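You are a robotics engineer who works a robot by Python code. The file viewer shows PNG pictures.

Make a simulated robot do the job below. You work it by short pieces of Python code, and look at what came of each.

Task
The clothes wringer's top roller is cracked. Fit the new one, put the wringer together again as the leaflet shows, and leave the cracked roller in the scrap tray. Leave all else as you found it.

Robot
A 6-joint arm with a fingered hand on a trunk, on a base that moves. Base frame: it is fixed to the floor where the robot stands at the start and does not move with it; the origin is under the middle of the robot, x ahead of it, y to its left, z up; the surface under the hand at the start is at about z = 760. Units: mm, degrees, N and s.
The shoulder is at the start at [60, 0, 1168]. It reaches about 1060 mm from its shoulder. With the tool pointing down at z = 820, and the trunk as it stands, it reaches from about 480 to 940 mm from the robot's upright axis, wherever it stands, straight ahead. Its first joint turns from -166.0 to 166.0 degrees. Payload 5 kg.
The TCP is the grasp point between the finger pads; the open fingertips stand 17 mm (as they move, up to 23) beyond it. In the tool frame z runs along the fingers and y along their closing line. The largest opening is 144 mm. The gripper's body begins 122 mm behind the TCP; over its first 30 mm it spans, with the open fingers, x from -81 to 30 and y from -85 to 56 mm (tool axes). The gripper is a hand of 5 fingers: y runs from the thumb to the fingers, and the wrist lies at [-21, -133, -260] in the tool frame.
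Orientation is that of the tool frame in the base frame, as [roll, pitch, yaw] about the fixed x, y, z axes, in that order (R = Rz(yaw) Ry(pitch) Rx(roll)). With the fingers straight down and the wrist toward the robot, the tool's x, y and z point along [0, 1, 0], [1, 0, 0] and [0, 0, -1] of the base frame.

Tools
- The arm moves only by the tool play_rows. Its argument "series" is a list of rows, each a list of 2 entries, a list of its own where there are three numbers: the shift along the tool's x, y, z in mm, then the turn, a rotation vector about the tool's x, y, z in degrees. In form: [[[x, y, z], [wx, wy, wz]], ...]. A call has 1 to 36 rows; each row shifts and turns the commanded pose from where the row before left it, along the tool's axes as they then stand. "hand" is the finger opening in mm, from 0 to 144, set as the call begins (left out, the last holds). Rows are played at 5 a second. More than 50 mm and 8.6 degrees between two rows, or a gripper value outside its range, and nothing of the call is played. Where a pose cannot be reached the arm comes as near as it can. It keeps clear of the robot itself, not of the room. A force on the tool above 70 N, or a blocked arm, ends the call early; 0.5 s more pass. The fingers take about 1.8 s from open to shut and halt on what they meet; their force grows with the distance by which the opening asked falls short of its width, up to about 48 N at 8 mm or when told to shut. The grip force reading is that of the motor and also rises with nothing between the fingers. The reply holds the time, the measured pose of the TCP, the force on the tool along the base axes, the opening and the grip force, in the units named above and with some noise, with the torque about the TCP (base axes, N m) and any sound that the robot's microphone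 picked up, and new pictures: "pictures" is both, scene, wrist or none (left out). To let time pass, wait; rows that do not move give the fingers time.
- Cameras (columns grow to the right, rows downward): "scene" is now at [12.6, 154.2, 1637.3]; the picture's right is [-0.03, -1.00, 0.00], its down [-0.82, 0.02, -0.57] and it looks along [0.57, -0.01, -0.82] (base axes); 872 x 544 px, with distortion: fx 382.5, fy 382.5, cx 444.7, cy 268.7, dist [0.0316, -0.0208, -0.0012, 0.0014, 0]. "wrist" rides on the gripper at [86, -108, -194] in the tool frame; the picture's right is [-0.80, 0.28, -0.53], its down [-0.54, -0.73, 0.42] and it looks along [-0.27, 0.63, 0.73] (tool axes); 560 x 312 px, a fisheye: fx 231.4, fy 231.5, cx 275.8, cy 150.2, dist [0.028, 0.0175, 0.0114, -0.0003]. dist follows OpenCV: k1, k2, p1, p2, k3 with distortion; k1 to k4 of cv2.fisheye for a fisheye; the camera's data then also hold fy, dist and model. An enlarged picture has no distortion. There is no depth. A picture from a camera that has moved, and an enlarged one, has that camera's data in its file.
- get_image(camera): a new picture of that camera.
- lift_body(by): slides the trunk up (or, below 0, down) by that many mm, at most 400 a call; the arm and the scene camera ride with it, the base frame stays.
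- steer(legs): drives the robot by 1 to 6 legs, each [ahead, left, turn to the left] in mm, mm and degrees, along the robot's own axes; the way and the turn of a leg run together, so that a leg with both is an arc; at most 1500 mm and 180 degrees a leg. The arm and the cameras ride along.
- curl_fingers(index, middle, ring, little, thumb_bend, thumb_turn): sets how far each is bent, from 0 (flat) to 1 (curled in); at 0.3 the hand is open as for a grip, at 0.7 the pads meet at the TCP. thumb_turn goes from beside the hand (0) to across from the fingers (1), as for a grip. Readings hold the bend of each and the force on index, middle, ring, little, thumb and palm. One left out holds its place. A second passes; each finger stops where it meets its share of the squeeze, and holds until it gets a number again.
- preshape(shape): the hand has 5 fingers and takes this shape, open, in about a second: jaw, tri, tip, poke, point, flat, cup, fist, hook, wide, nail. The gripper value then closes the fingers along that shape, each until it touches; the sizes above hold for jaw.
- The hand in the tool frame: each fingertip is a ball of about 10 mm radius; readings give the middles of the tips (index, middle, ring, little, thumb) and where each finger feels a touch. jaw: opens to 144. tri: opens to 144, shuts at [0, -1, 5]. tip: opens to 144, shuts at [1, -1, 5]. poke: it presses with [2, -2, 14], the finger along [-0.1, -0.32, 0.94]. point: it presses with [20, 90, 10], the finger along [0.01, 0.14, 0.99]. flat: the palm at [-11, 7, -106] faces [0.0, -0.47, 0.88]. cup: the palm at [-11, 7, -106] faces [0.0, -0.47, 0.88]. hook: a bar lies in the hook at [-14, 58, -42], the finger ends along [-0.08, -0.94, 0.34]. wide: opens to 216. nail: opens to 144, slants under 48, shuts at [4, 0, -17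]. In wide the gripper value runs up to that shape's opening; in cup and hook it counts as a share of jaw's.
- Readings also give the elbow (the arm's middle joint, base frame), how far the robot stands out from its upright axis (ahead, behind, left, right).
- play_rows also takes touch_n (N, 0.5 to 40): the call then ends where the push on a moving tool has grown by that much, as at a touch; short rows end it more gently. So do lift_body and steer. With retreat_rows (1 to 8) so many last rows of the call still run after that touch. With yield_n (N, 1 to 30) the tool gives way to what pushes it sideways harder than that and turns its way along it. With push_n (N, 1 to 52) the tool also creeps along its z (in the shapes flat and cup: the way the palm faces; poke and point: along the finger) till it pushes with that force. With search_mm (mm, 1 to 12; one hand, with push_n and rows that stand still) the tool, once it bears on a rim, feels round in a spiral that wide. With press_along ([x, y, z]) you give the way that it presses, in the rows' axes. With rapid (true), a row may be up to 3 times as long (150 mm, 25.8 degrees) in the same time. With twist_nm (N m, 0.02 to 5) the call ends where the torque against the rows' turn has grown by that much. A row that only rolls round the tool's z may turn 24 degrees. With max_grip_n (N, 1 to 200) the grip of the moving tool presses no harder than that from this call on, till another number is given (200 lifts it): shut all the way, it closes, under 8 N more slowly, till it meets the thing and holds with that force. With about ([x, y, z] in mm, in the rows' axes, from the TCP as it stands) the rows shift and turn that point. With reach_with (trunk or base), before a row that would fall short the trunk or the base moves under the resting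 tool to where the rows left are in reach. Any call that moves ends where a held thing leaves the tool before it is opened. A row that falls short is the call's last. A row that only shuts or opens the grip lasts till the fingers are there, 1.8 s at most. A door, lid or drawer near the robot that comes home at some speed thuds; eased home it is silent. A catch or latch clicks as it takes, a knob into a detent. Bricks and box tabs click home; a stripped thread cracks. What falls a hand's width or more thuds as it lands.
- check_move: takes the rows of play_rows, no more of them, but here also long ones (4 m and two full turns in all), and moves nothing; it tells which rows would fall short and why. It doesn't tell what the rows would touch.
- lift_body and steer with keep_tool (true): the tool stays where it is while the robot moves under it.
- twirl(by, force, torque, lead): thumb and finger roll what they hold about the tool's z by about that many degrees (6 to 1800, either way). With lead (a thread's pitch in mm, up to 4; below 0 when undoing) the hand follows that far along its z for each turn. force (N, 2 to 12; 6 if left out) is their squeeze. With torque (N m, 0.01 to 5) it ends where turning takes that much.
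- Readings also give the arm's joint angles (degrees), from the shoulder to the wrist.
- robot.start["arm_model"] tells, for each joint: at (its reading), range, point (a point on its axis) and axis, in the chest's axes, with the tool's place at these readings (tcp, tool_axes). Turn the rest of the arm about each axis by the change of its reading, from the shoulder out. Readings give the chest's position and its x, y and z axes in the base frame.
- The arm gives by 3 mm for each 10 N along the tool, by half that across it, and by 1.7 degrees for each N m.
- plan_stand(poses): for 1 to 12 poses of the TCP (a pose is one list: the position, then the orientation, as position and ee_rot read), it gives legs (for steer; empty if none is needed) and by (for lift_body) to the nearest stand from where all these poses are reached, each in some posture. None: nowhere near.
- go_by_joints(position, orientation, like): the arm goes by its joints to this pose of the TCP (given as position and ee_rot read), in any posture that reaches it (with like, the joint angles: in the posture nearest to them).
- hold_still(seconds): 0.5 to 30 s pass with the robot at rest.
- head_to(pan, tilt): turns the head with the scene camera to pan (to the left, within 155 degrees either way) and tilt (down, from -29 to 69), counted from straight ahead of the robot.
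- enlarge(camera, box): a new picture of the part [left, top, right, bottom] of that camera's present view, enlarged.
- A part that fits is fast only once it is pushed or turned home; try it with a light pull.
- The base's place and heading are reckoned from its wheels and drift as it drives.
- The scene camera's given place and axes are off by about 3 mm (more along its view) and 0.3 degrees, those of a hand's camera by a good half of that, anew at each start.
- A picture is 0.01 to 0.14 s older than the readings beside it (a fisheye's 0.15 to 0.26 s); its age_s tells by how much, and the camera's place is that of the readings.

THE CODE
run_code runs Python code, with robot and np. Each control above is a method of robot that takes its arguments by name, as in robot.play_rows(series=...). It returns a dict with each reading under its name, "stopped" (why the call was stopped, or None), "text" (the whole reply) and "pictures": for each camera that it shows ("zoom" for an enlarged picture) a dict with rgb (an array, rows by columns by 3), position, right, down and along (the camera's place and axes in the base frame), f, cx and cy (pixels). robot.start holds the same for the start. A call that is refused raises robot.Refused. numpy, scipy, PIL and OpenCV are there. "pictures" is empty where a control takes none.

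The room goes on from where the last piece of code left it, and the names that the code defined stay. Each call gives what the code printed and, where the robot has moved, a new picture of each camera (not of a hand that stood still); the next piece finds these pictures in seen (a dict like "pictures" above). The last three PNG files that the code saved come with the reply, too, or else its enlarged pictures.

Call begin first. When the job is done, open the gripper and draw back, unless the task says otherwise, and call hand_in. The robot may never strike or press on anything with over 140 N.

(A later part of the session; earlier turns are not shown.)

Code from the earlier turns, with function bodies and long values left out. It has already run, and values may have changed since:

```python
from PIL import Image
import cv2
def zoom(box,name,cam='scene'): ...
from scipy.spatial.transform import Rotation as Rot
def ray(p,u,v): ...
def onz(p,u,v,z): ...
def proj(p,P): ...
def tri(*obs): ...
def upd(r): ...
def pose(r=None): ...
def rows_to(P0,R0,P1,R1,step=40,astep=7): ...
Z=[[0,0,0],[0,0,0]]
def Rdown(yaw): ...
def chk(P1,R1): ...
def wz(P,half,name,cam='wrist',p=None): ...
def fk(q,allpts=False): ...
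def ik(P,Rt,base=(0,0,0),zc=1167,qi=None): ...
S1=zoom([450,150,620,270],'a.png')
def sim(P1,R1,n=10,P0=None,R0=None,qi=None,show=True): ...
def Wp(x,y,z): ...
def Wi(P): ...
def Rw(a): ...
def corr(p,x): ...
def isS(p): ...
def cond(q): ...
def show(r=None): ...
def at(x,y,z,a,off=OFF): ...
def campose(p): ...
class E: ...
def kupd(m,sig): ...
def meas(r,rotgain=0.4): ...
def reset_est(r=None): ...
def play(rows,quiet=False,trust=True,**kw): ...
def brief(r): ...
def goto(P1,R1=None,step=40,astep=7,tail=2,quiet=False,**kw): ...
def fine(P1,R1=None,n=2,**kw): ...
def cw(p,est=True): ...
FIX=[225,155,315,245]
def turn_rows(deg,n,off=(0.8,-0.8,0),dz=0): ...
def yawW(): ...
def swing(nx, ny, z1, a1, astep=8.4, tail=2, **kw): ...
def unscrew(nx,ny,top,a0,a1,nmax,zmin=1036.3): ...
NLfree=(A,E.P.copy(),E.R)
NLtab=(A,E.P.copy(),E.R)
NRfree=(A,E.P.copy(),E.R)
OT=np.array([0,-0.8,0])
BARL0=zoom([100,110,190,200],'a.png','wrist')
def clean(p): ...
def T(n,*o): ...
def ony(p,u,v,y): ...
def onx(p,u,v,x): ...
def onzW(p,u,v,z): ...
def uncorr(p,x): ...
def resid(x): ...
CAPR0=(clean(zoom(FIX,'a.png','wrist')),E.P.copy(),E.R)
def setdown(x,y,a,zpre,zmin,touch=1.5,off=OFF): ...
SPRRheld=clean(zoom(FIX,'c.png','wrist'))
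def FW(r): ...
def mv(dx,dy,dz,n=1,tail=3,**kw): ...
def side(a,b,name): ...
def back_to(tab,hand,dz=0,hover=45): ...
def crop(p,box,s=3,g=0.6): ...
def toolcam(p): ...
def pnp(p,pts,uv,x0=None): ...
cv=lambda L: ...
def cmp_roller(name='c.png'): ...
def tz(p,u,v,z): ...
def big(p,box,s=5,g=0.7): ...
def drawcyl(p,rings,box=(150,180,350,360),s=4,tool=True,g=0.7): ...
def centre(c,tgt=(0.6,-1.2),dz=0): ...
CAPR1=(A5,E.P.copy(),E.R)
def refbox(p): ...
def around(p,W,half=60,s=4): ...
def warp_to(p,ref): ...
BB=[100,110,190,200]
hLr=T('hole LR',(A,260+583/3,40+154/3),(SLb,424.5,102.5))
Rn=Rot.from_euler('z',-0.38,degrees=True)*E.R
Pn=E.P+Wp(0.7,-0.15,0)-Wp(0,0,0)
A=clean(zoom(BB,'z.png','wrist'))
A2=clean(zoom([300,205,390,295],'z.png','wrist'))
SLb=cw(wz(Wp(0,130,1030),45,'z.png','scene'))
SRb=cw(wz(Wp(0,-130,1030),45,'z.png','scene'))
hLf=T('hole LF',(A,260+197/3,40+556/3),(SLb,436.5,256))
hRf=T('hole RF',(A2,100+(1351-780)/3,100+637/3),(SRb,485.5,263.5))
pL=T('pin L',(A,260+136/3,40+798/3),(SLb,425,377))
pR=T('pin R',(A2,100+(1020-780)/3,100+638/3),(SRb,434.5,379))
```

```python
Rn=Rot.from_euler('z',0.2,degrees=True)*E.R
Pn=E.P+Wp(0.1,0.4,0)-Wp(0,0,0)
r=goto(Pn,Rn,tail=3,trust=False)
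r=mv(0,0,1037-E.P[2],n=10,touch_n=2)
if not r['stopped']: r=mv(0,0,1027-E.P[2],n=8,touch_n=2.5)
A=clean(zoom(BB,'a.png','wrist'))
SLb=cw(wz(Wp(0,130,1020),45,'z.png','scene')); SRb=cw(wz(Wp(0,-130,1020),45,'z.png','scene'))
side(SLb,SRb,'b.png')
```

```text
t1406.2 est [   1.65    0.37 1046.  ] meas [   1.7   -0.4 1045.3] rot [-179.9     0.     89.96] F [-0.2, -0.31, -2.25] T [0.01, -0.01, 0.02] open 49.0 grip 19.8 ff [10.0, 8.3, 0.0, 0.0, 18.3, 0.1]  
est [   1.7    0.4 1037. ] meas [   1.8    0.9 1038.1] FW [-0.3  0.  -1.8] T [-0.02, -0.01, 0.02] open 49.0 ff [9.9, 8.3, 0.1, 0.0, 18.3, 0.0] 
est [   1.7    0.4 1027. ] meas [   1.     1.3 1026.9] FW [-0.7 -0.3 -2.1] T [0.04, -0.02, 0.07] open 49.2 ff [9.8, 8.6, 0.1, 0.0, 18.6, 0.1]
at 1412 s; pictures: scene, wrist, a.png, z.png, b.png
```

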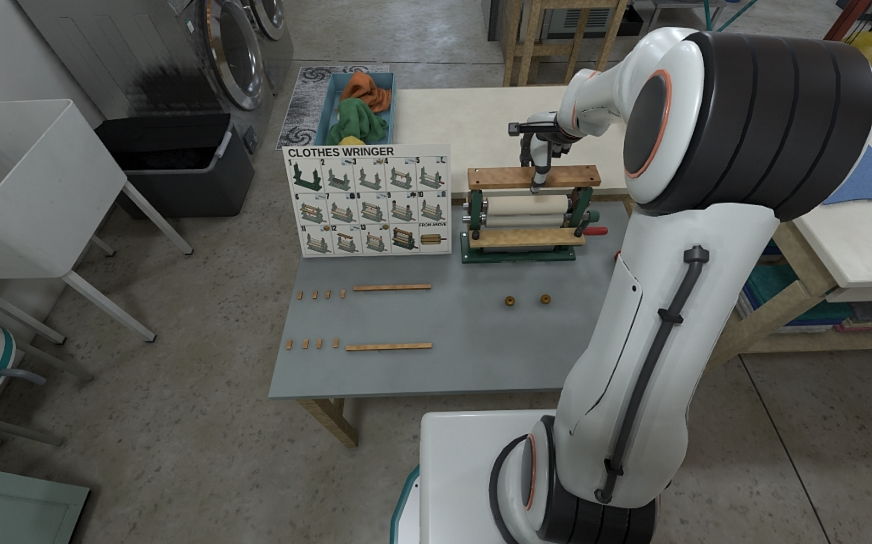

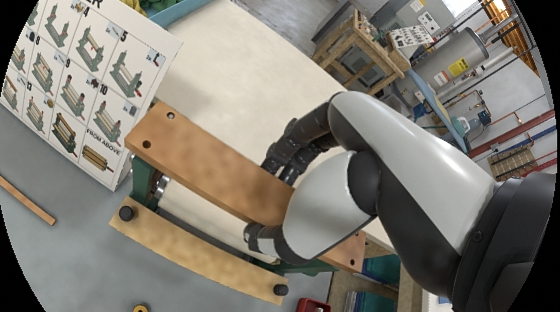

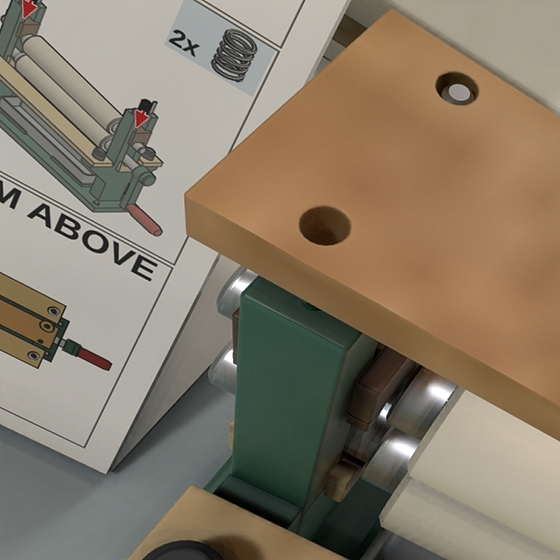

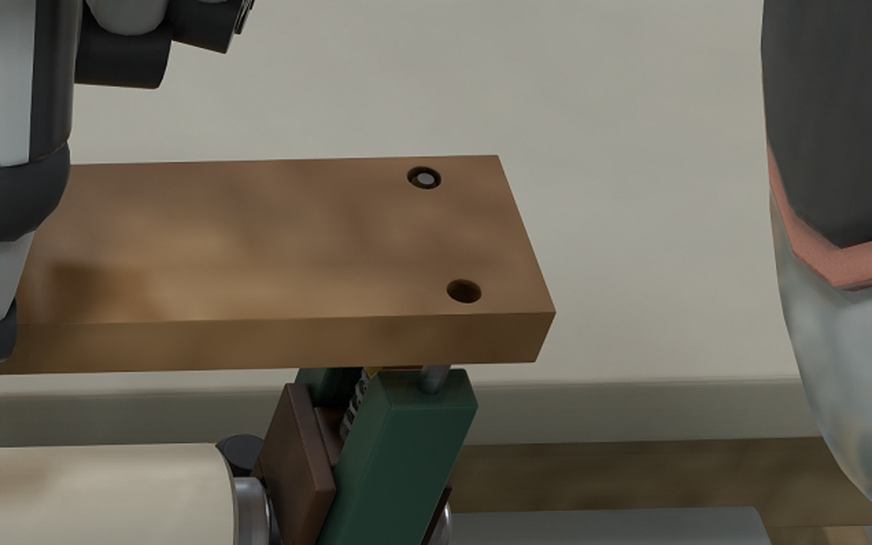

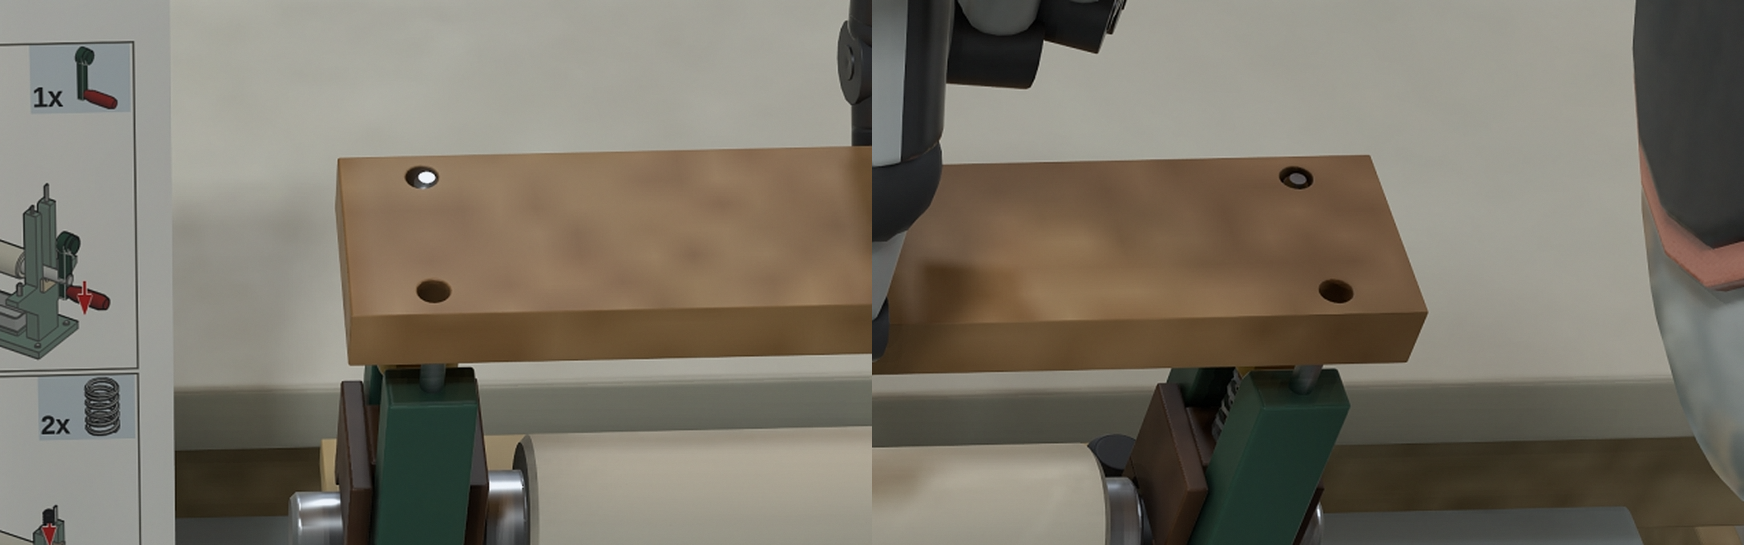

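```python
r=mv(0,-0.7,0)
r=mv(0,0,1018-E.P[2],n=9,touch_n=2.5)
if not r['stopped']: r=mv(0,0,1012.0-E.P[2],n=10,touch_n=3)
r=mv(0,0,0,tail=4)
A=clean(zoom(BB,'z.png','wrist')); side(BARL0,A,'a.png')
SLb=cw(wz(Wp(0,130,1010),45,'z.png','scene')); SRb=cw(wz(Wp(0,-130,1010),45,'z.png','scene'))
side(SLb,SRb,'b.png')
```

```text
est [   1.7   -0.3 1027. ] meas [   2.     1.  1027.5] FW [-0.4  0.4 -1.8] T [-0.01, 0.03, 0.12] open 49.2 ff [9.8, 8.5, 0.1, 0.0, 18.6, 0.0] 
est [   1.7   -0.3 1018. ] meas [   0.6    0.5 1018.2] FW [-0.5 -0.  -1.7] T [0.01, -0.03, 0.05] open 49.0 ff [9.9, 8.6, 0.1, 0.1, 18.6, 0.0] 
est [   1.7   -0.3 1012. ] meas [   1.2   -0.4 1013.3] FW [ 0.3  0.5 -0.7] T [0.04, -0.02, 0.01] open 49.0 ff [9.9, 8.7, 0.0, 0.1, 18.8, 0.1] 
est [   1.7   -0.3 1012. ] meas [   1.2   -0.4 1013.3] FW [ 0.1 -0.4 -0.3] T [0.02, 0.0, 0.0] open 48.9 ff [10.1, 8.0, 0.1, 0.0, 18.8, 0.0]
at 1419 s; pictures: scene, wrist, a.png, z.png, b.png
```

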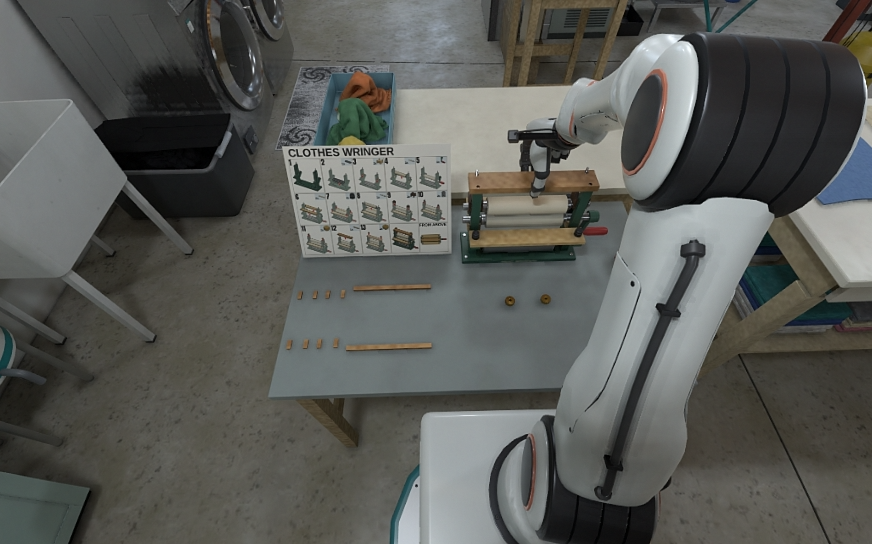

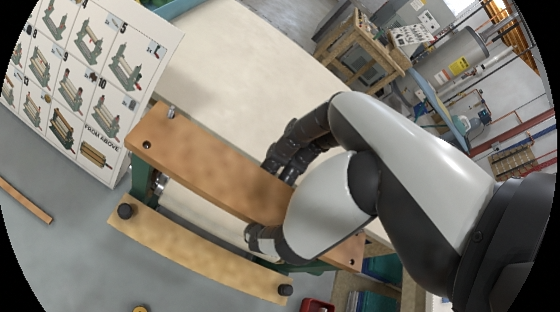

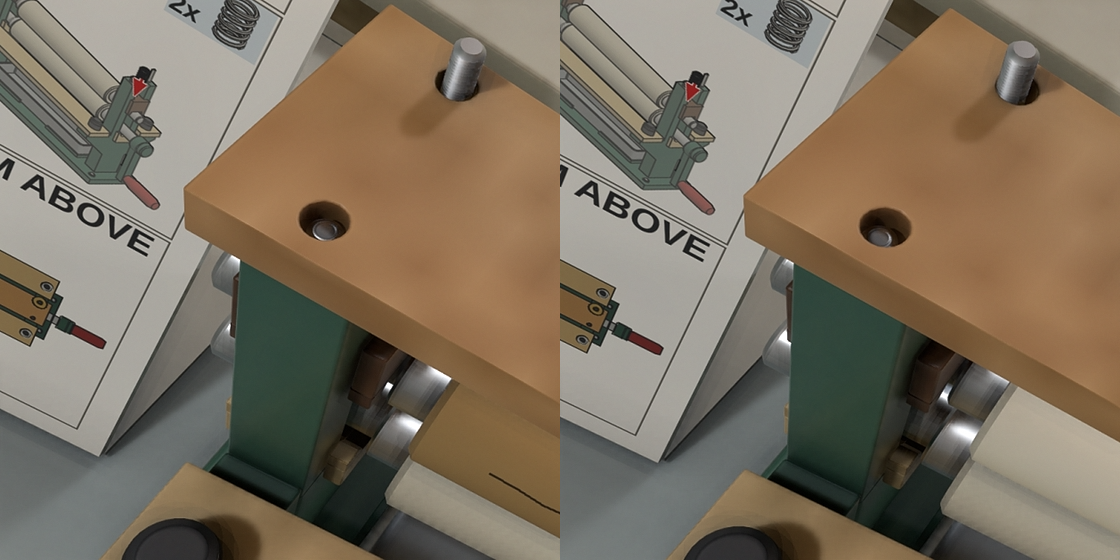

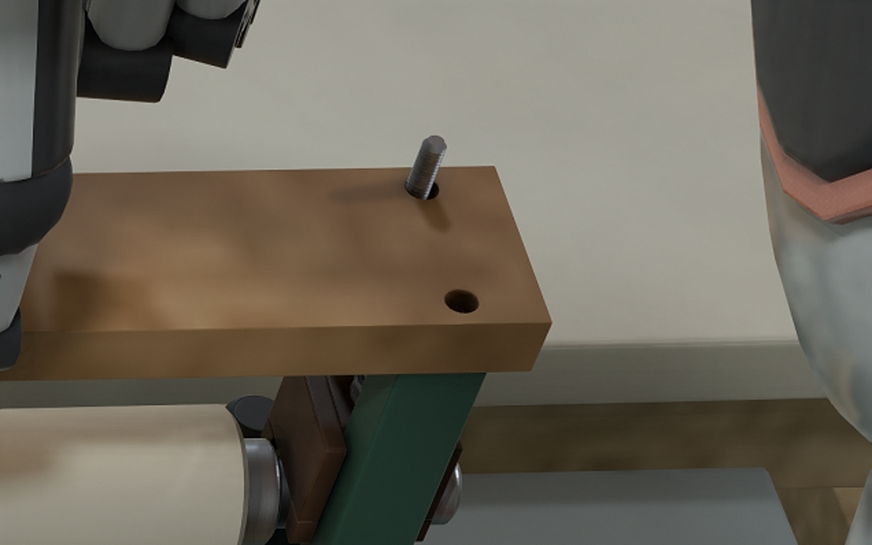

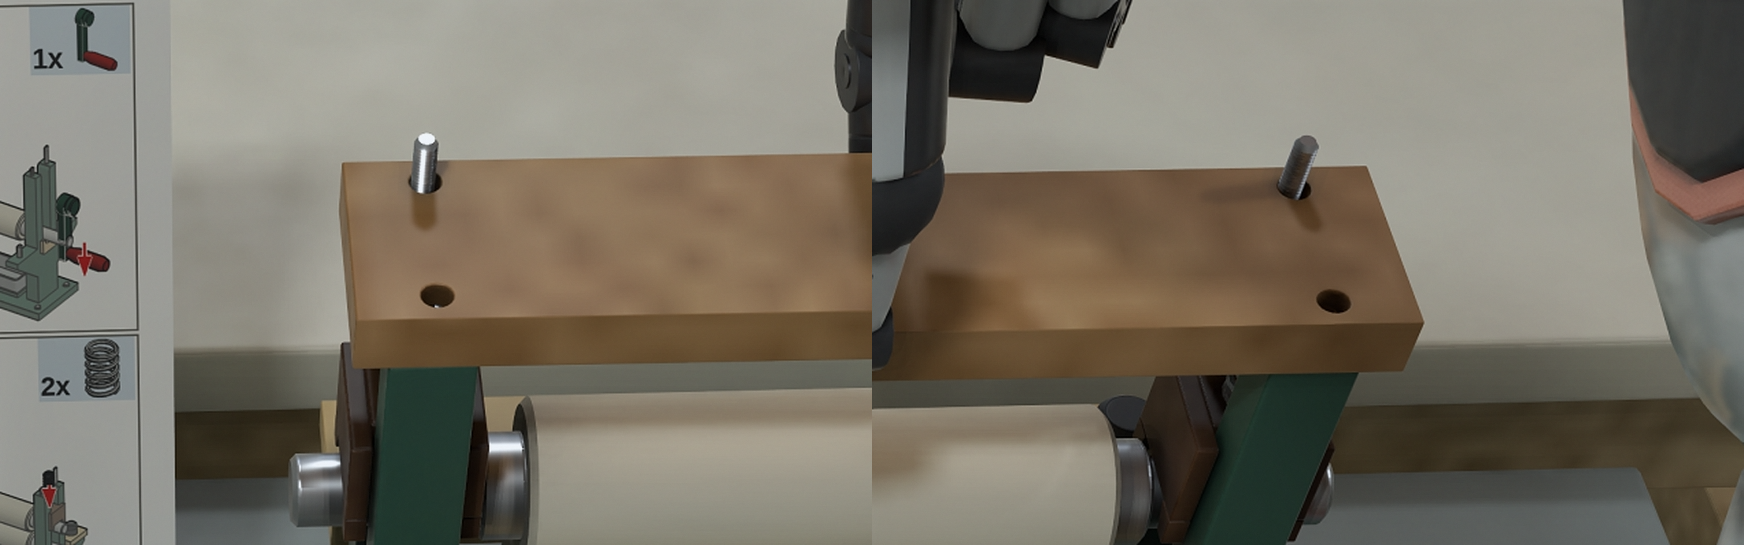

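```python
r=mv(0,0.3,-1.0,n=3,touch_n=4)
r=mv(0,0,0.6)
r=play([Z]*4,hand=60,trust=False)
r=play([Z]*4,hand=80,trust=False)
r=mv(0,0,30,n=6,touch_n=4)
r=goto(*at(0,0,1085,90,OT))
r=upd(robot.preshape(shape='tip'))
r=play([Z]*3,hand=40)
B=cw(zoom([450,150,620,270],'b.png')); side(S1,B,'a.png'); SBAR=B
```

```text
est [   1.7   -0.  1011. ] meas [   1.3   -0.4 1013.5] FW [-0.9 -0.4  2.4] T [-0.02, -0.09, 0.01] open 47.9 ff [10.1, 8.3, 0.0, 0.1, 19.2, 0.0] 
est [   1.7   -0.  1011.6] meas [   1.3   -0.4 1013.5] FW [-1.  -0.6  2.7] T [0.02, -0.02, -0.02] open 47.9 ff [10.2, 8.3, 0.0, 0.0, 19.2, 0.0] 
t1424.2 est [   1.65   -0.03 1011.6 ] meas [   1.4   -0.2 1013.4] rot [-179.8     0.     89.66] F [-0.1, -0.26, 0.03] T [-0.04, 0.02, 0.0] open 59.9 grip 0.1 ff [0.0, 0.0, 0.0, 0.0, 0.0, 0.1]  
t1425.8 est [   1.65   -0.03 1011.6 ] meas [   1.3   -0.1 1013.5] rot [-179.9     0.     89.66] F [0.15, 0.17, -0.05] T [0.0, 0.0, 0.02] open 79.3 grip 0.0 ff [0.1, 0.1, 0.0, 0.0, 0.1, 0.0]  
est [   1.7   -0.  1041.6] meas [   1.9   -0.7 1043. ] FW [-0.  -0.1  0. ] T [0.03, 0.01, 0.0] open 79.3 ff [0.0, 0.1, 0.0, 0.0, 0.0, 0.0] 
t1428.6 est [   1.19    0.36 1085.2 ] meas [   2.1    1.1 1085.6] rot [180.     0.    90.16] F [-0.73, 0.38, 0.5] T [-0.02, 0.0, -0.02] open 79.3 grip 0.0 ff [0.1, 0.1, 0.0, 0.0, 0.1, 0.0]  
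t1432.2 est [   1.41    0.53 1085.24] meas [   2.1    1.  1085.3] rot [-179.9     0.     90.16] F [-0.03, -0.04, 0.02] T [0.0, 0.0, -0.01] open 38.2 grip 0.0 ff [0.1, 0.0, 0.0, 0.0, 0.0, 0.0]
at 1432 s; pictures: scene, wrist, b.png, a.png
```

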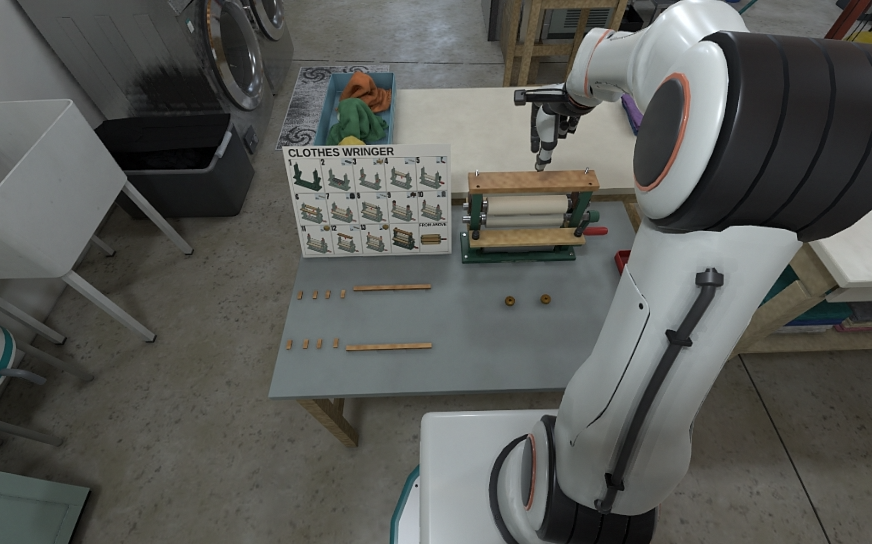

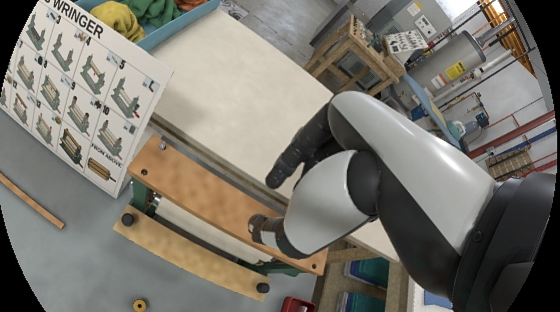

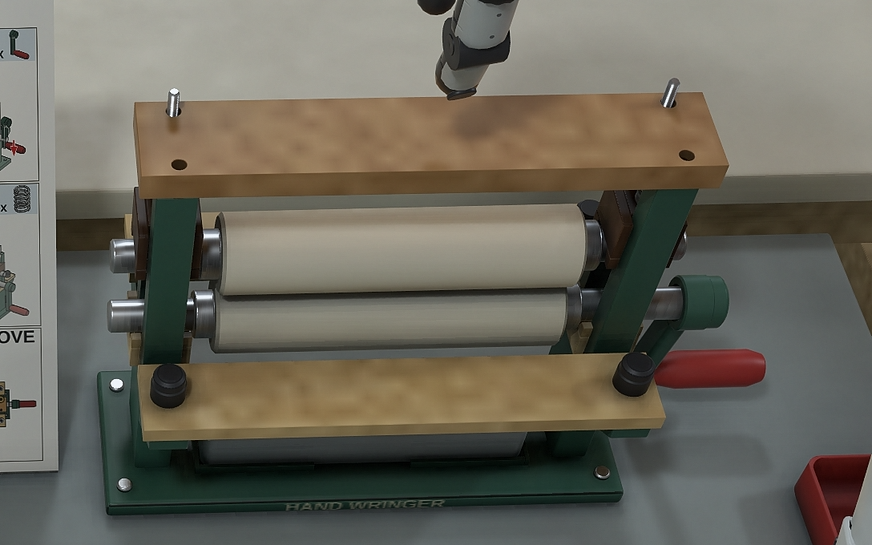

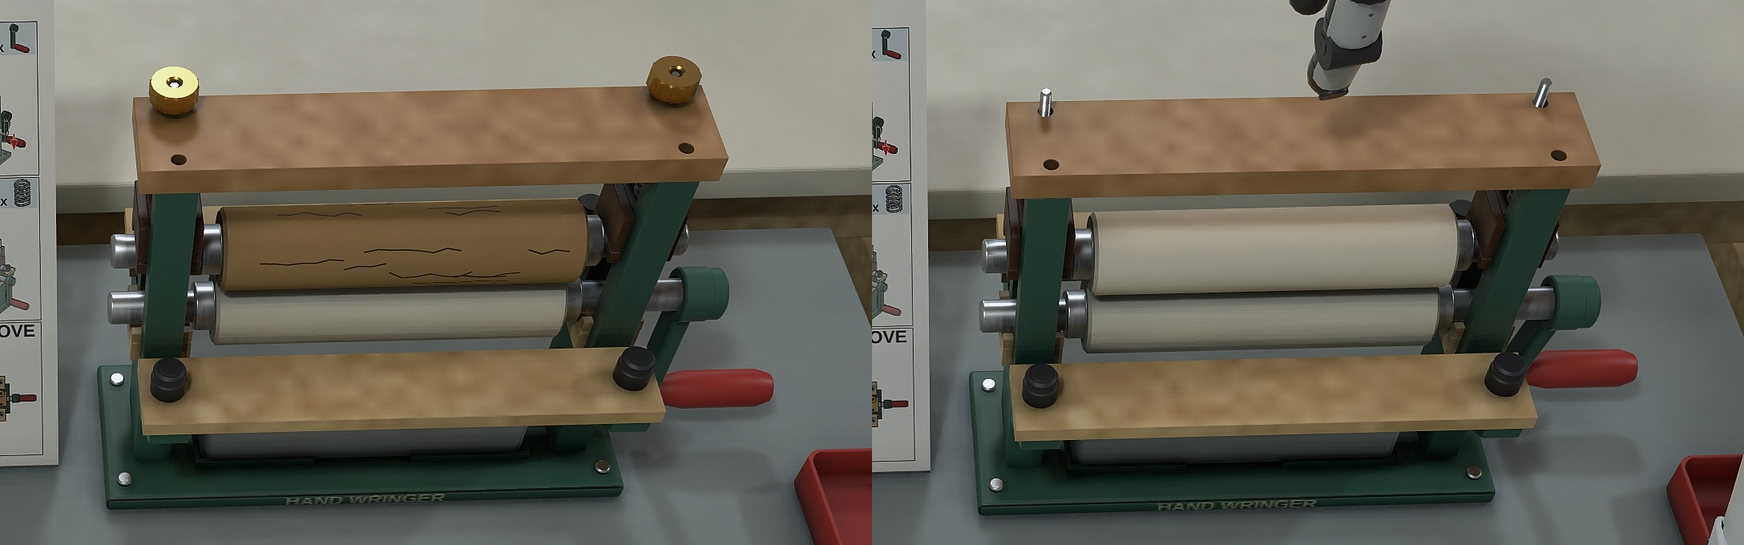

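```python
def ray(p,u,v):
    d=np.array(p['along'])+np.array(p['right'])*(u-p['cx'])/p['f']+np.array(p['down'])*(v-p['cy'])/p.get('fy',p['f'])
    return np.array(p['position']),d/np.linalg.norm(d)
def on_y(p,u,v,y):
    o,d=ray(p,u,v); o2=Wi(o); d2=Wi(o+d*1000)-o2
    return o2+d2*(y-o2[1])/d2[1]
Image.fromarray(np.hstack([crop(S1,(600,230,820,450),3,0.7),crop(SBAR,(600,236,820,456),3,0.7)])).save('a.png')
Image.fromarray(np.hstack([crop(p,(0,0,280,280),2,0.7) for p in (CAPR0[0],CAPR1[0],SPRRheld)])).save('b.png')
```

```text
at 1432 s; pictures: a.png, b.png
```

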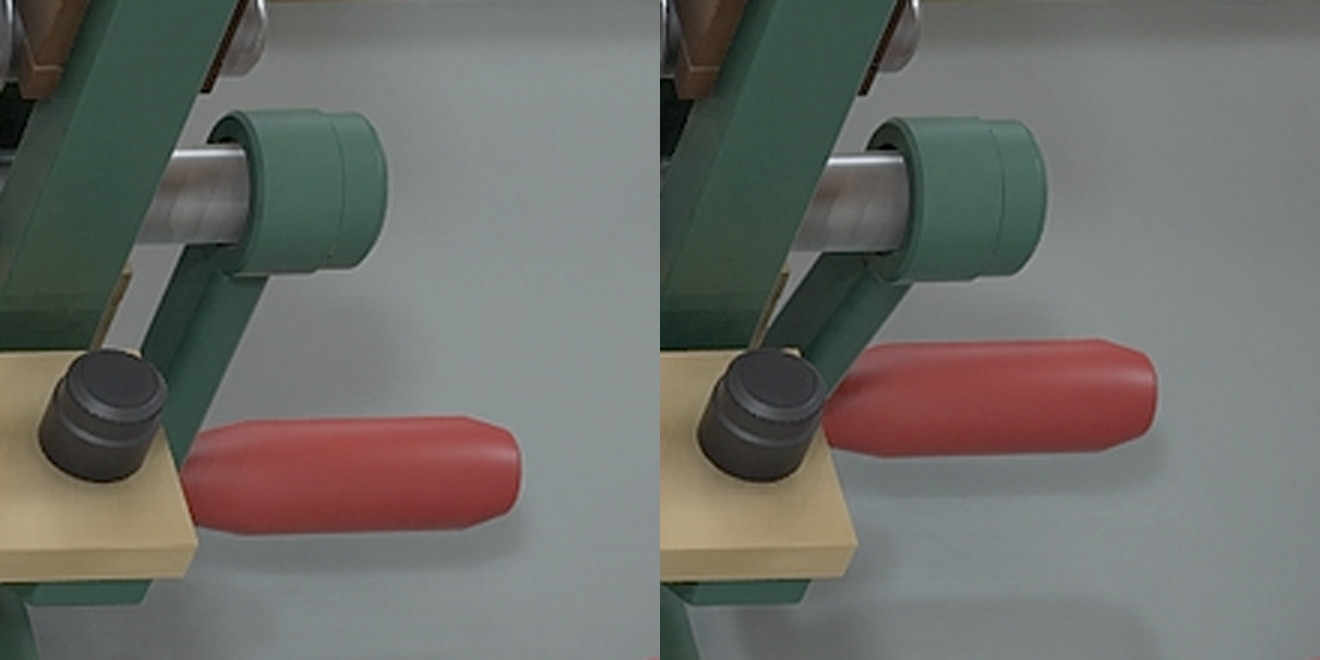

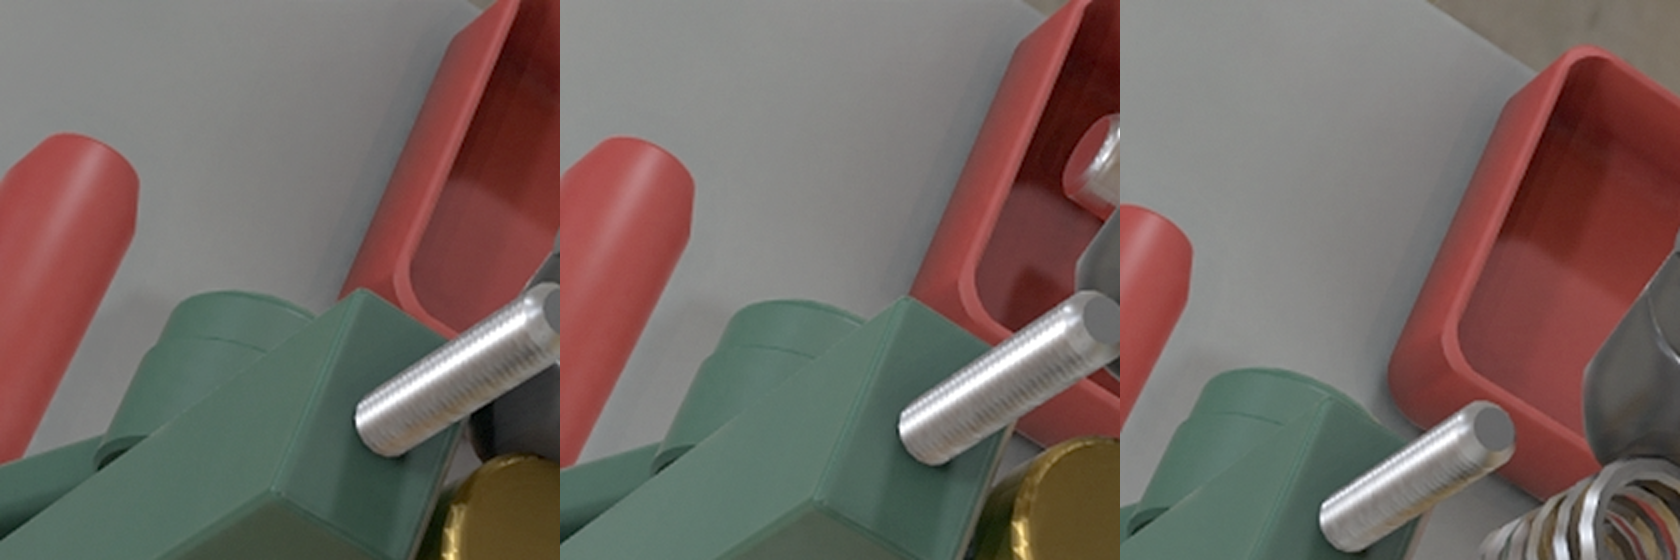

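```python
Xt=T('tip now',(SBAR,600+(1155-660)/3,236+392/3),(CAPR1[0],(650-560)/2,150/2))
yt=Xt[1]
print('now',on_y(SBAR,600+(1150-660)/3,236+392/3,yt),'S1',on_y(S1,600+514/3,230+470/3,yt))
print('hub',on_y(SBAR,600+(1030-660)/3,236+197/3,-185),on_y(S1,600+370/3,230+189/3,-185))
tiles=[];names=[]
for k,v in list(globals().items()):
    p=v if isinstance(v,dict) and 'rgb' in v else (v[0] if isinstance(v,tuple) and len(v) and isinstance(v[0],dict) and 'rgb' in v[0] else None)
    if p is None or k in ('_','p','v'): continue
    if Wi(np.array(p['position']))[2]<1500: continue
    u,w=proj(p,Wp(5,-200,850))[0]; H,W_=p['rgb'].shape[:2]
    if 0<u<W_ and 0<w<H:
        half=int(p['f']*0.085); im=np.pad(p['rgb'],((half,half),(half,half),(0,0)))[int(w):int(w)+2*half,int(u):int(u)+2*half]
        im=cv2.resize(im,(300,300),interpolation=cv2.INTER_CUBIC).copy(); cv2.putText(im,k,(5,20),0,0.7,(255,255,0),2); tiles.append(im); names.append(k)
print(names)
while len(tiles)%5: tiles.append(np.zeros((300,300,3),np.uint8))
Image.fromarray(np.vstack([np.hstack(tiles[i:i+5]) for i in range(0,len(tiles),5)])).save('a.png')
```

```text
tip now [  18.5 -256.4  801. ] [1.4, 1.4]
now [  21.77 -256.37  796.43] S1 [   2.72 -256.37  796.8 ]
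hub [ -20.49 -185.    904.77] [ -17.09 -185.    905.83]
['S0', 'S1', 'B', 'Sx', 'ROL_S0', 'Sb', 'SBAR']
at 1432 s; pictures: a.png
```

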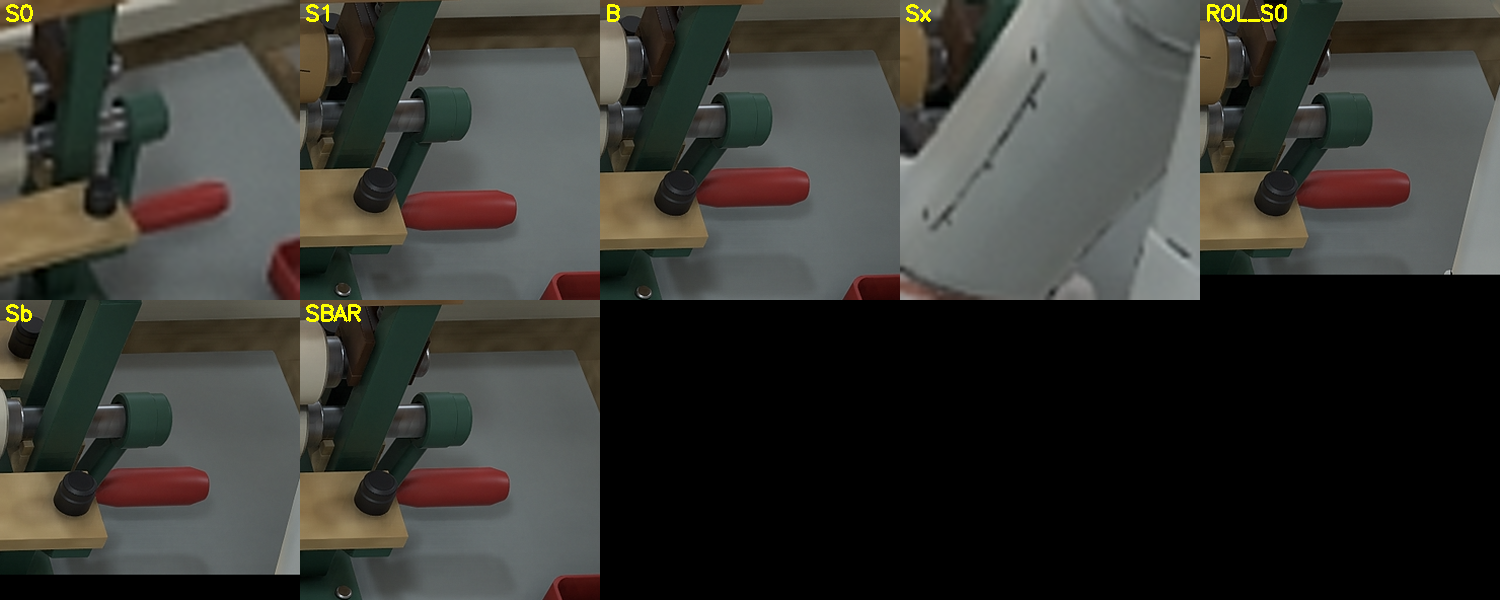

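```python
r=goto(*at(-170,40,1085,165),hand=42)
r=back_to(NLtab,42,dz=0.6); show()
A=clean(zoom(FIX,'z.png','wrist')); side(NLtab[0],A,'a.png'); side(NLfree[0],NRfree[0],'b.png')
print(Wi(NLfree[1]),Wi(NRfree[1]),Wi(NLtab[1]))
```

```text
t1435.2 est [-169.35   40.4  1085.8 ] meas [-169.4   39.7 1086.7] rot [ 179.8     0.   -195.14] F [-0.38, 0.04, 0.31] T [0.03, 0.01, 0.02] open 41.6 grip 0.1 ff [0.1, 0.0, 0.0, 0.1, 0.1, 0.1]  
t1436.9 est [-184.85   40.76  848.67] meas [-185.    40.8  849.5] rot [ 179.9    -0.2  -195.24] F [0.41, 0.03, -1.51] T [0.02, 0.01, 0.03] open 41.6 grip 0.0 ff [0.0, 0.1, 0.1, 0.1, 0.1, 0.0]  
t1438.6 est [-183.88   40.61  823.34] meas [-182.9   40.2  822.5] rot [-179.9     0.1  -194.84] F [-0.08, -0.15, -0.35] T [0.02, 0.02, 0.02] open 41.6 grip 0.1 ff [0.1, 0.0, 0.0, 0.0, 0.0, 0.1]  
t1442.2 est [-184.1    40.62  781.27] meas [-184.2   39.9  781.4] rot [-179.9     0.   -194.84] F [-0.04, -0.26, 0.03] T [0.0, 0.0, -0.02] open 41.6 grip 0.2 ff [0.1, 0.0, 0.0, 0.0, 0.0, 0.1]  
t1443.1 est [-184.15   40.7   779.31] meas [-183.6   39.9  780. ] rot [-179.9     0.1  -194.84] F [-0.11, -0.1, -0.15] T [0.0, -0.01, 0.03] open 41.6 grip 0.0 ff [0.0, 0.0, 0.1, 0.1, 0.0, 0.0]  
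W [-183.64   39.94  780.  ] yaw -194.8 tips [0.7, 31.0, 5.8] [0.0, -32.0, 4.0] touch None mean [-0.11, -0.1, -0.15] q [20.9, 42.9, 0.0, 113.3, 43.5, 52.7, -159.7]
[  20.19  129.94 1039.41] [  20.27 -128.73 1039.43] [-184.15   40.76  778.57]
at 1443 s; pictures: scene, wrist, z.png, a.png, b.png
```

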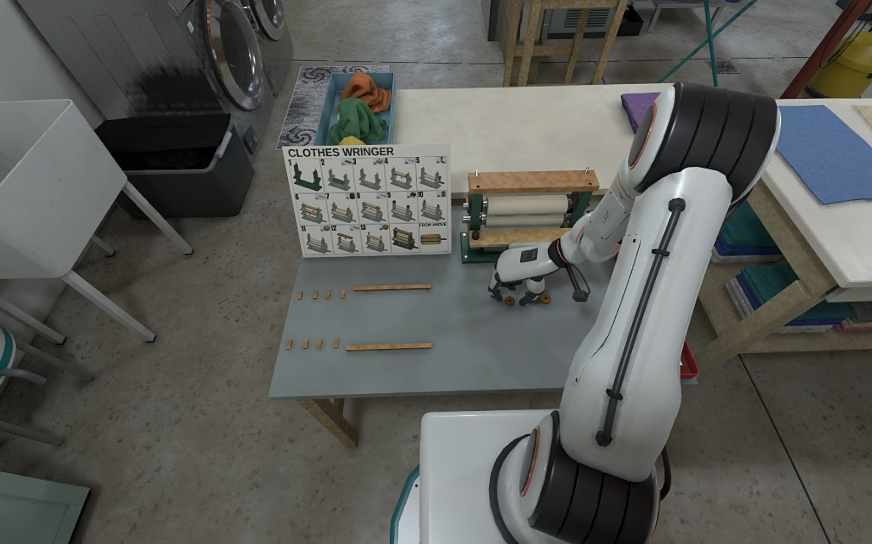

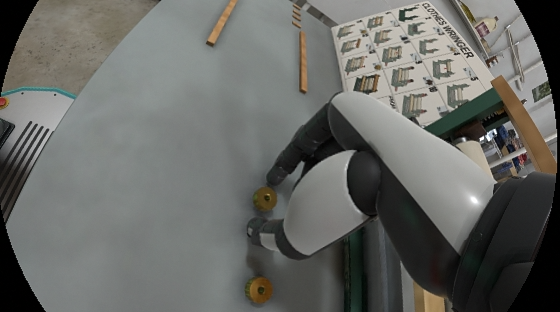

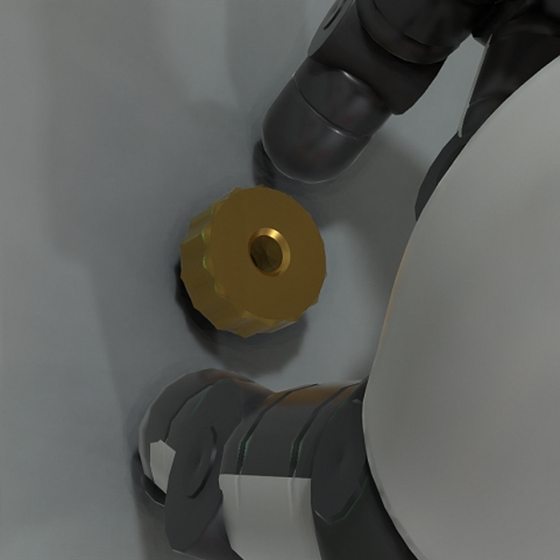

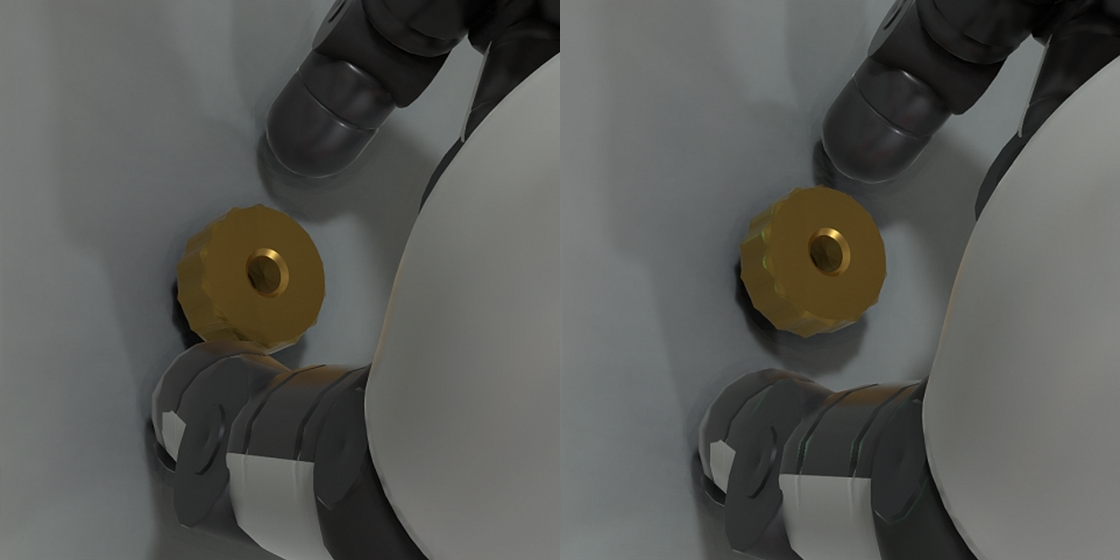

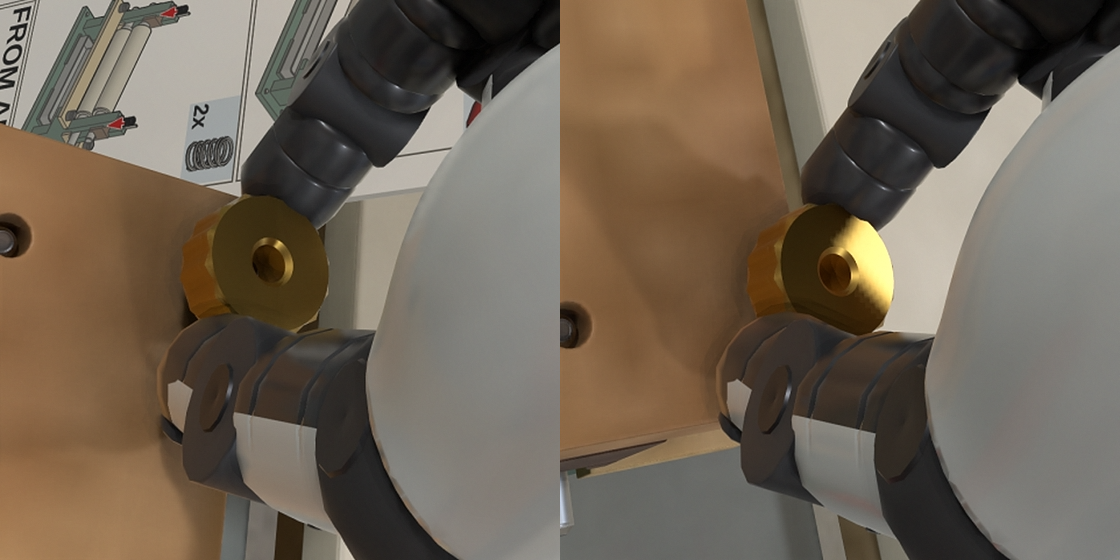

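```python
c=tz(A,269,252,2.2); print(c, tz(NLfree[0],273,263,1),tz(NRfree[0],278,271,1))
r=centre(c,(0.4,-0.8),dz=-0.3)
A0=clean(zoom(FIX,'z.png','wrist'))
r=play([Z]*4,hand=0,max_grip_n=9,trust=False); show()
r=mv(0,0,30,n=6)
A=clean(zoom(FIX,'z.png','wrist')); side(A0,A,'a.png'); show()
```

```text
[2.5  1.87 2.2 ] [ 1.58 -0.25  1.  ] [ 0.17 -1.09  1.  ]
shift [-1.34  3.12  0.  ]
est [-185.5   43.8  779. ] meas [-186.6   44.5  779.2] FW [ 0.2 -0.1 -0.4] T [0.05, 0.02, -0.02] open 41.6 ff [0.0, 0.0, 0.0, 0.1, 0.0, 0.1] 
t1446.5 est [-185.49   43.82  779.01] meas [-186.6   44.5  779. ] rot [-179.9     0.1  -194.84] F [-0.14, -0.17, 0.09] T [0.01, -0.03, -0.01] open 20.7 grip 9.0 ff [8.1, 0.0, 0.0, 0.0, 8.0, 0.0]  
W [-186.6    44.45  779.  ] yaw -194.8 tips [0.7, 18.9, 6.2] [0.0, -20.4, 3.6] touch [[1.3, 10.9, 5.7], None, None, None, [-0.1, -12.9, 3.7]] mean [-0.14, -0.17, 0.09] q [20.5, 42.8, 0.0, 113.7, 44.1, 52.3, -160.0]
est [-185.5   43.8  809. ] meas [-185.4   45.2  809. ] FW [ 0.3 -0.1 -0.7] T [0.01, -0.01, 0.01] open 20.9 ff [8.3, 0.0, 0.0, 0.0, 8.3, 0.0] 
W [-185.41   45.23  809.  ] yaw -194.8 tips [0.7, 18.9, 6.2] [0.6, -20.3, 4.3] touch [[1.8, 11.5, 5.7], None, None, None, [-0.1, -11.8, 3.6]] mean [0.28, 0.03, -0.66] q [20.5, 38.5, 0.0, 115.1, 41.1, 54.3, -157.0]
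at 1448 s; pictures: scene, wrist, z.png, a.png
```

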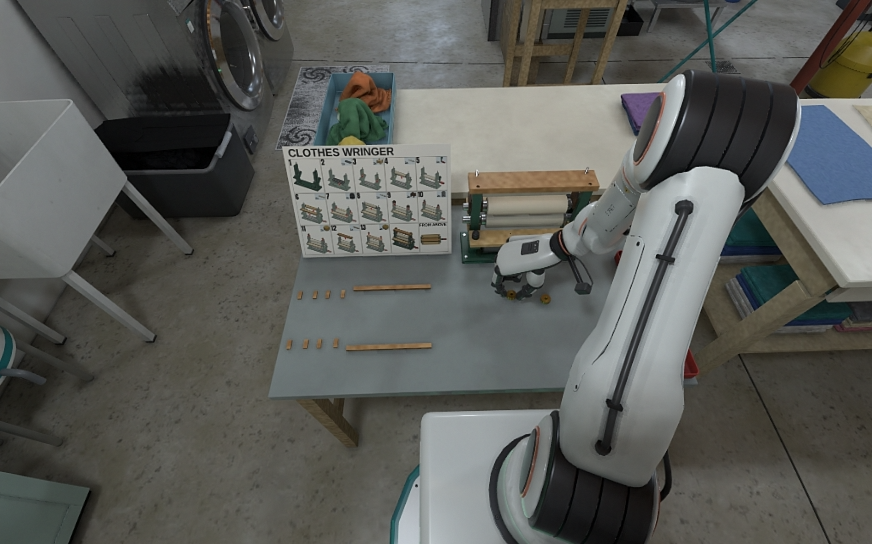

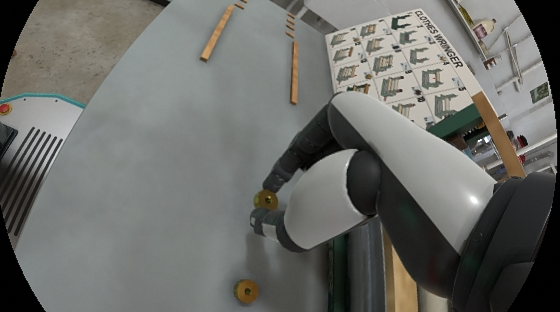

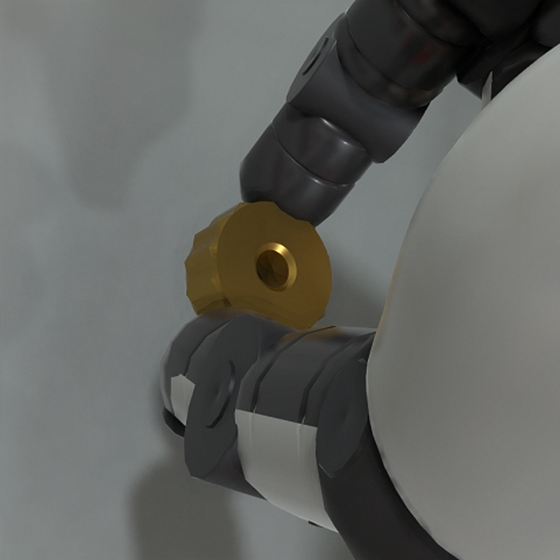

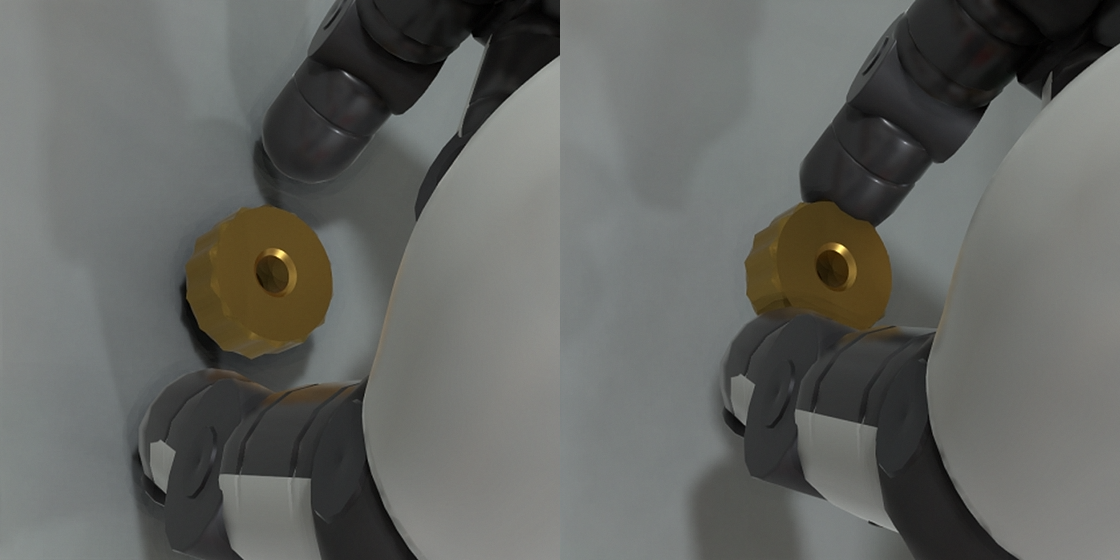

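```python
r=goto(*at(-170,45,1090,165))
r=goto(*at(19.5,129.7,1090,165))
r=fine(*at(19.5,129.7,1080,165),n=2)
A=clean(zoom(FIX,'z.png','wrist')); show()
c1=tz(A,276,267,1.7); print(c1)
Image.fromarray(drawcyl(A,[(c1,12.5,(255,0,0)),(c1,3.5,(255,0,0)),(c1+[0,0,12],12.5,(0,255,0)),(np.r_[c1[:2],E.P[2]-1031.6],2.3,(0,255,255))],box=(100,180,350,400),s=4)).save('b.png')
```

```text
t1450.6 est [-169.38   45.57 1089.55] meas [-169.8   45.7 1089.5] rot [-179.9     0.1  -194.84] F [-0.47, -0.15, 0.68] T [-0.03, -0.01, 0.01] open 20.9 grip 8.9 ff [8.3, 0.0, 0.0, 0.0, 8.3, 0.0]  
t1452.5 est [  20.59  130.92 1090.01] meas [  20.2  132.  1089.2] rot [-179.9     0.   -194.74] F [0.64, 0.81, -0.11] T [0.0, -0.02, 0.01] open 18.4 grip 8.6 ff [7.9, 0.0, 0.0, 0.1, 7.9, 0.0]  
t1454.4 est [  20.28  130.17 1080.06] meas [  20.1  129.2 1080.7] rot [ 179.7    -0.1  -195.04] F [-0.11, 0.38, -0.76] T [0.02, -0.01, -0.01] open 19.2 grip 9.1 ff [7.6, 0.0, 0.1, 0.0, 7.6, 0.0]  
W [  20.14  129.19 1080.7 ] yaw -195.0 tips [0.7, 18.9, 6.2] [0.5, -20.8, 5.1] touch [[0.8, 12.0, 6.7], None, None, None, [-0.1, -11.6, 4.4]] mean [-0.11, 0.38, -0.76] q [6.9, 37.1, 0.0, 70.3, 14.6, 84.9, -119.3]
[ 0.48 -0.24  1.7 ]
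at 1454 s; pictures: scene, wrist, z.png, b.png
```

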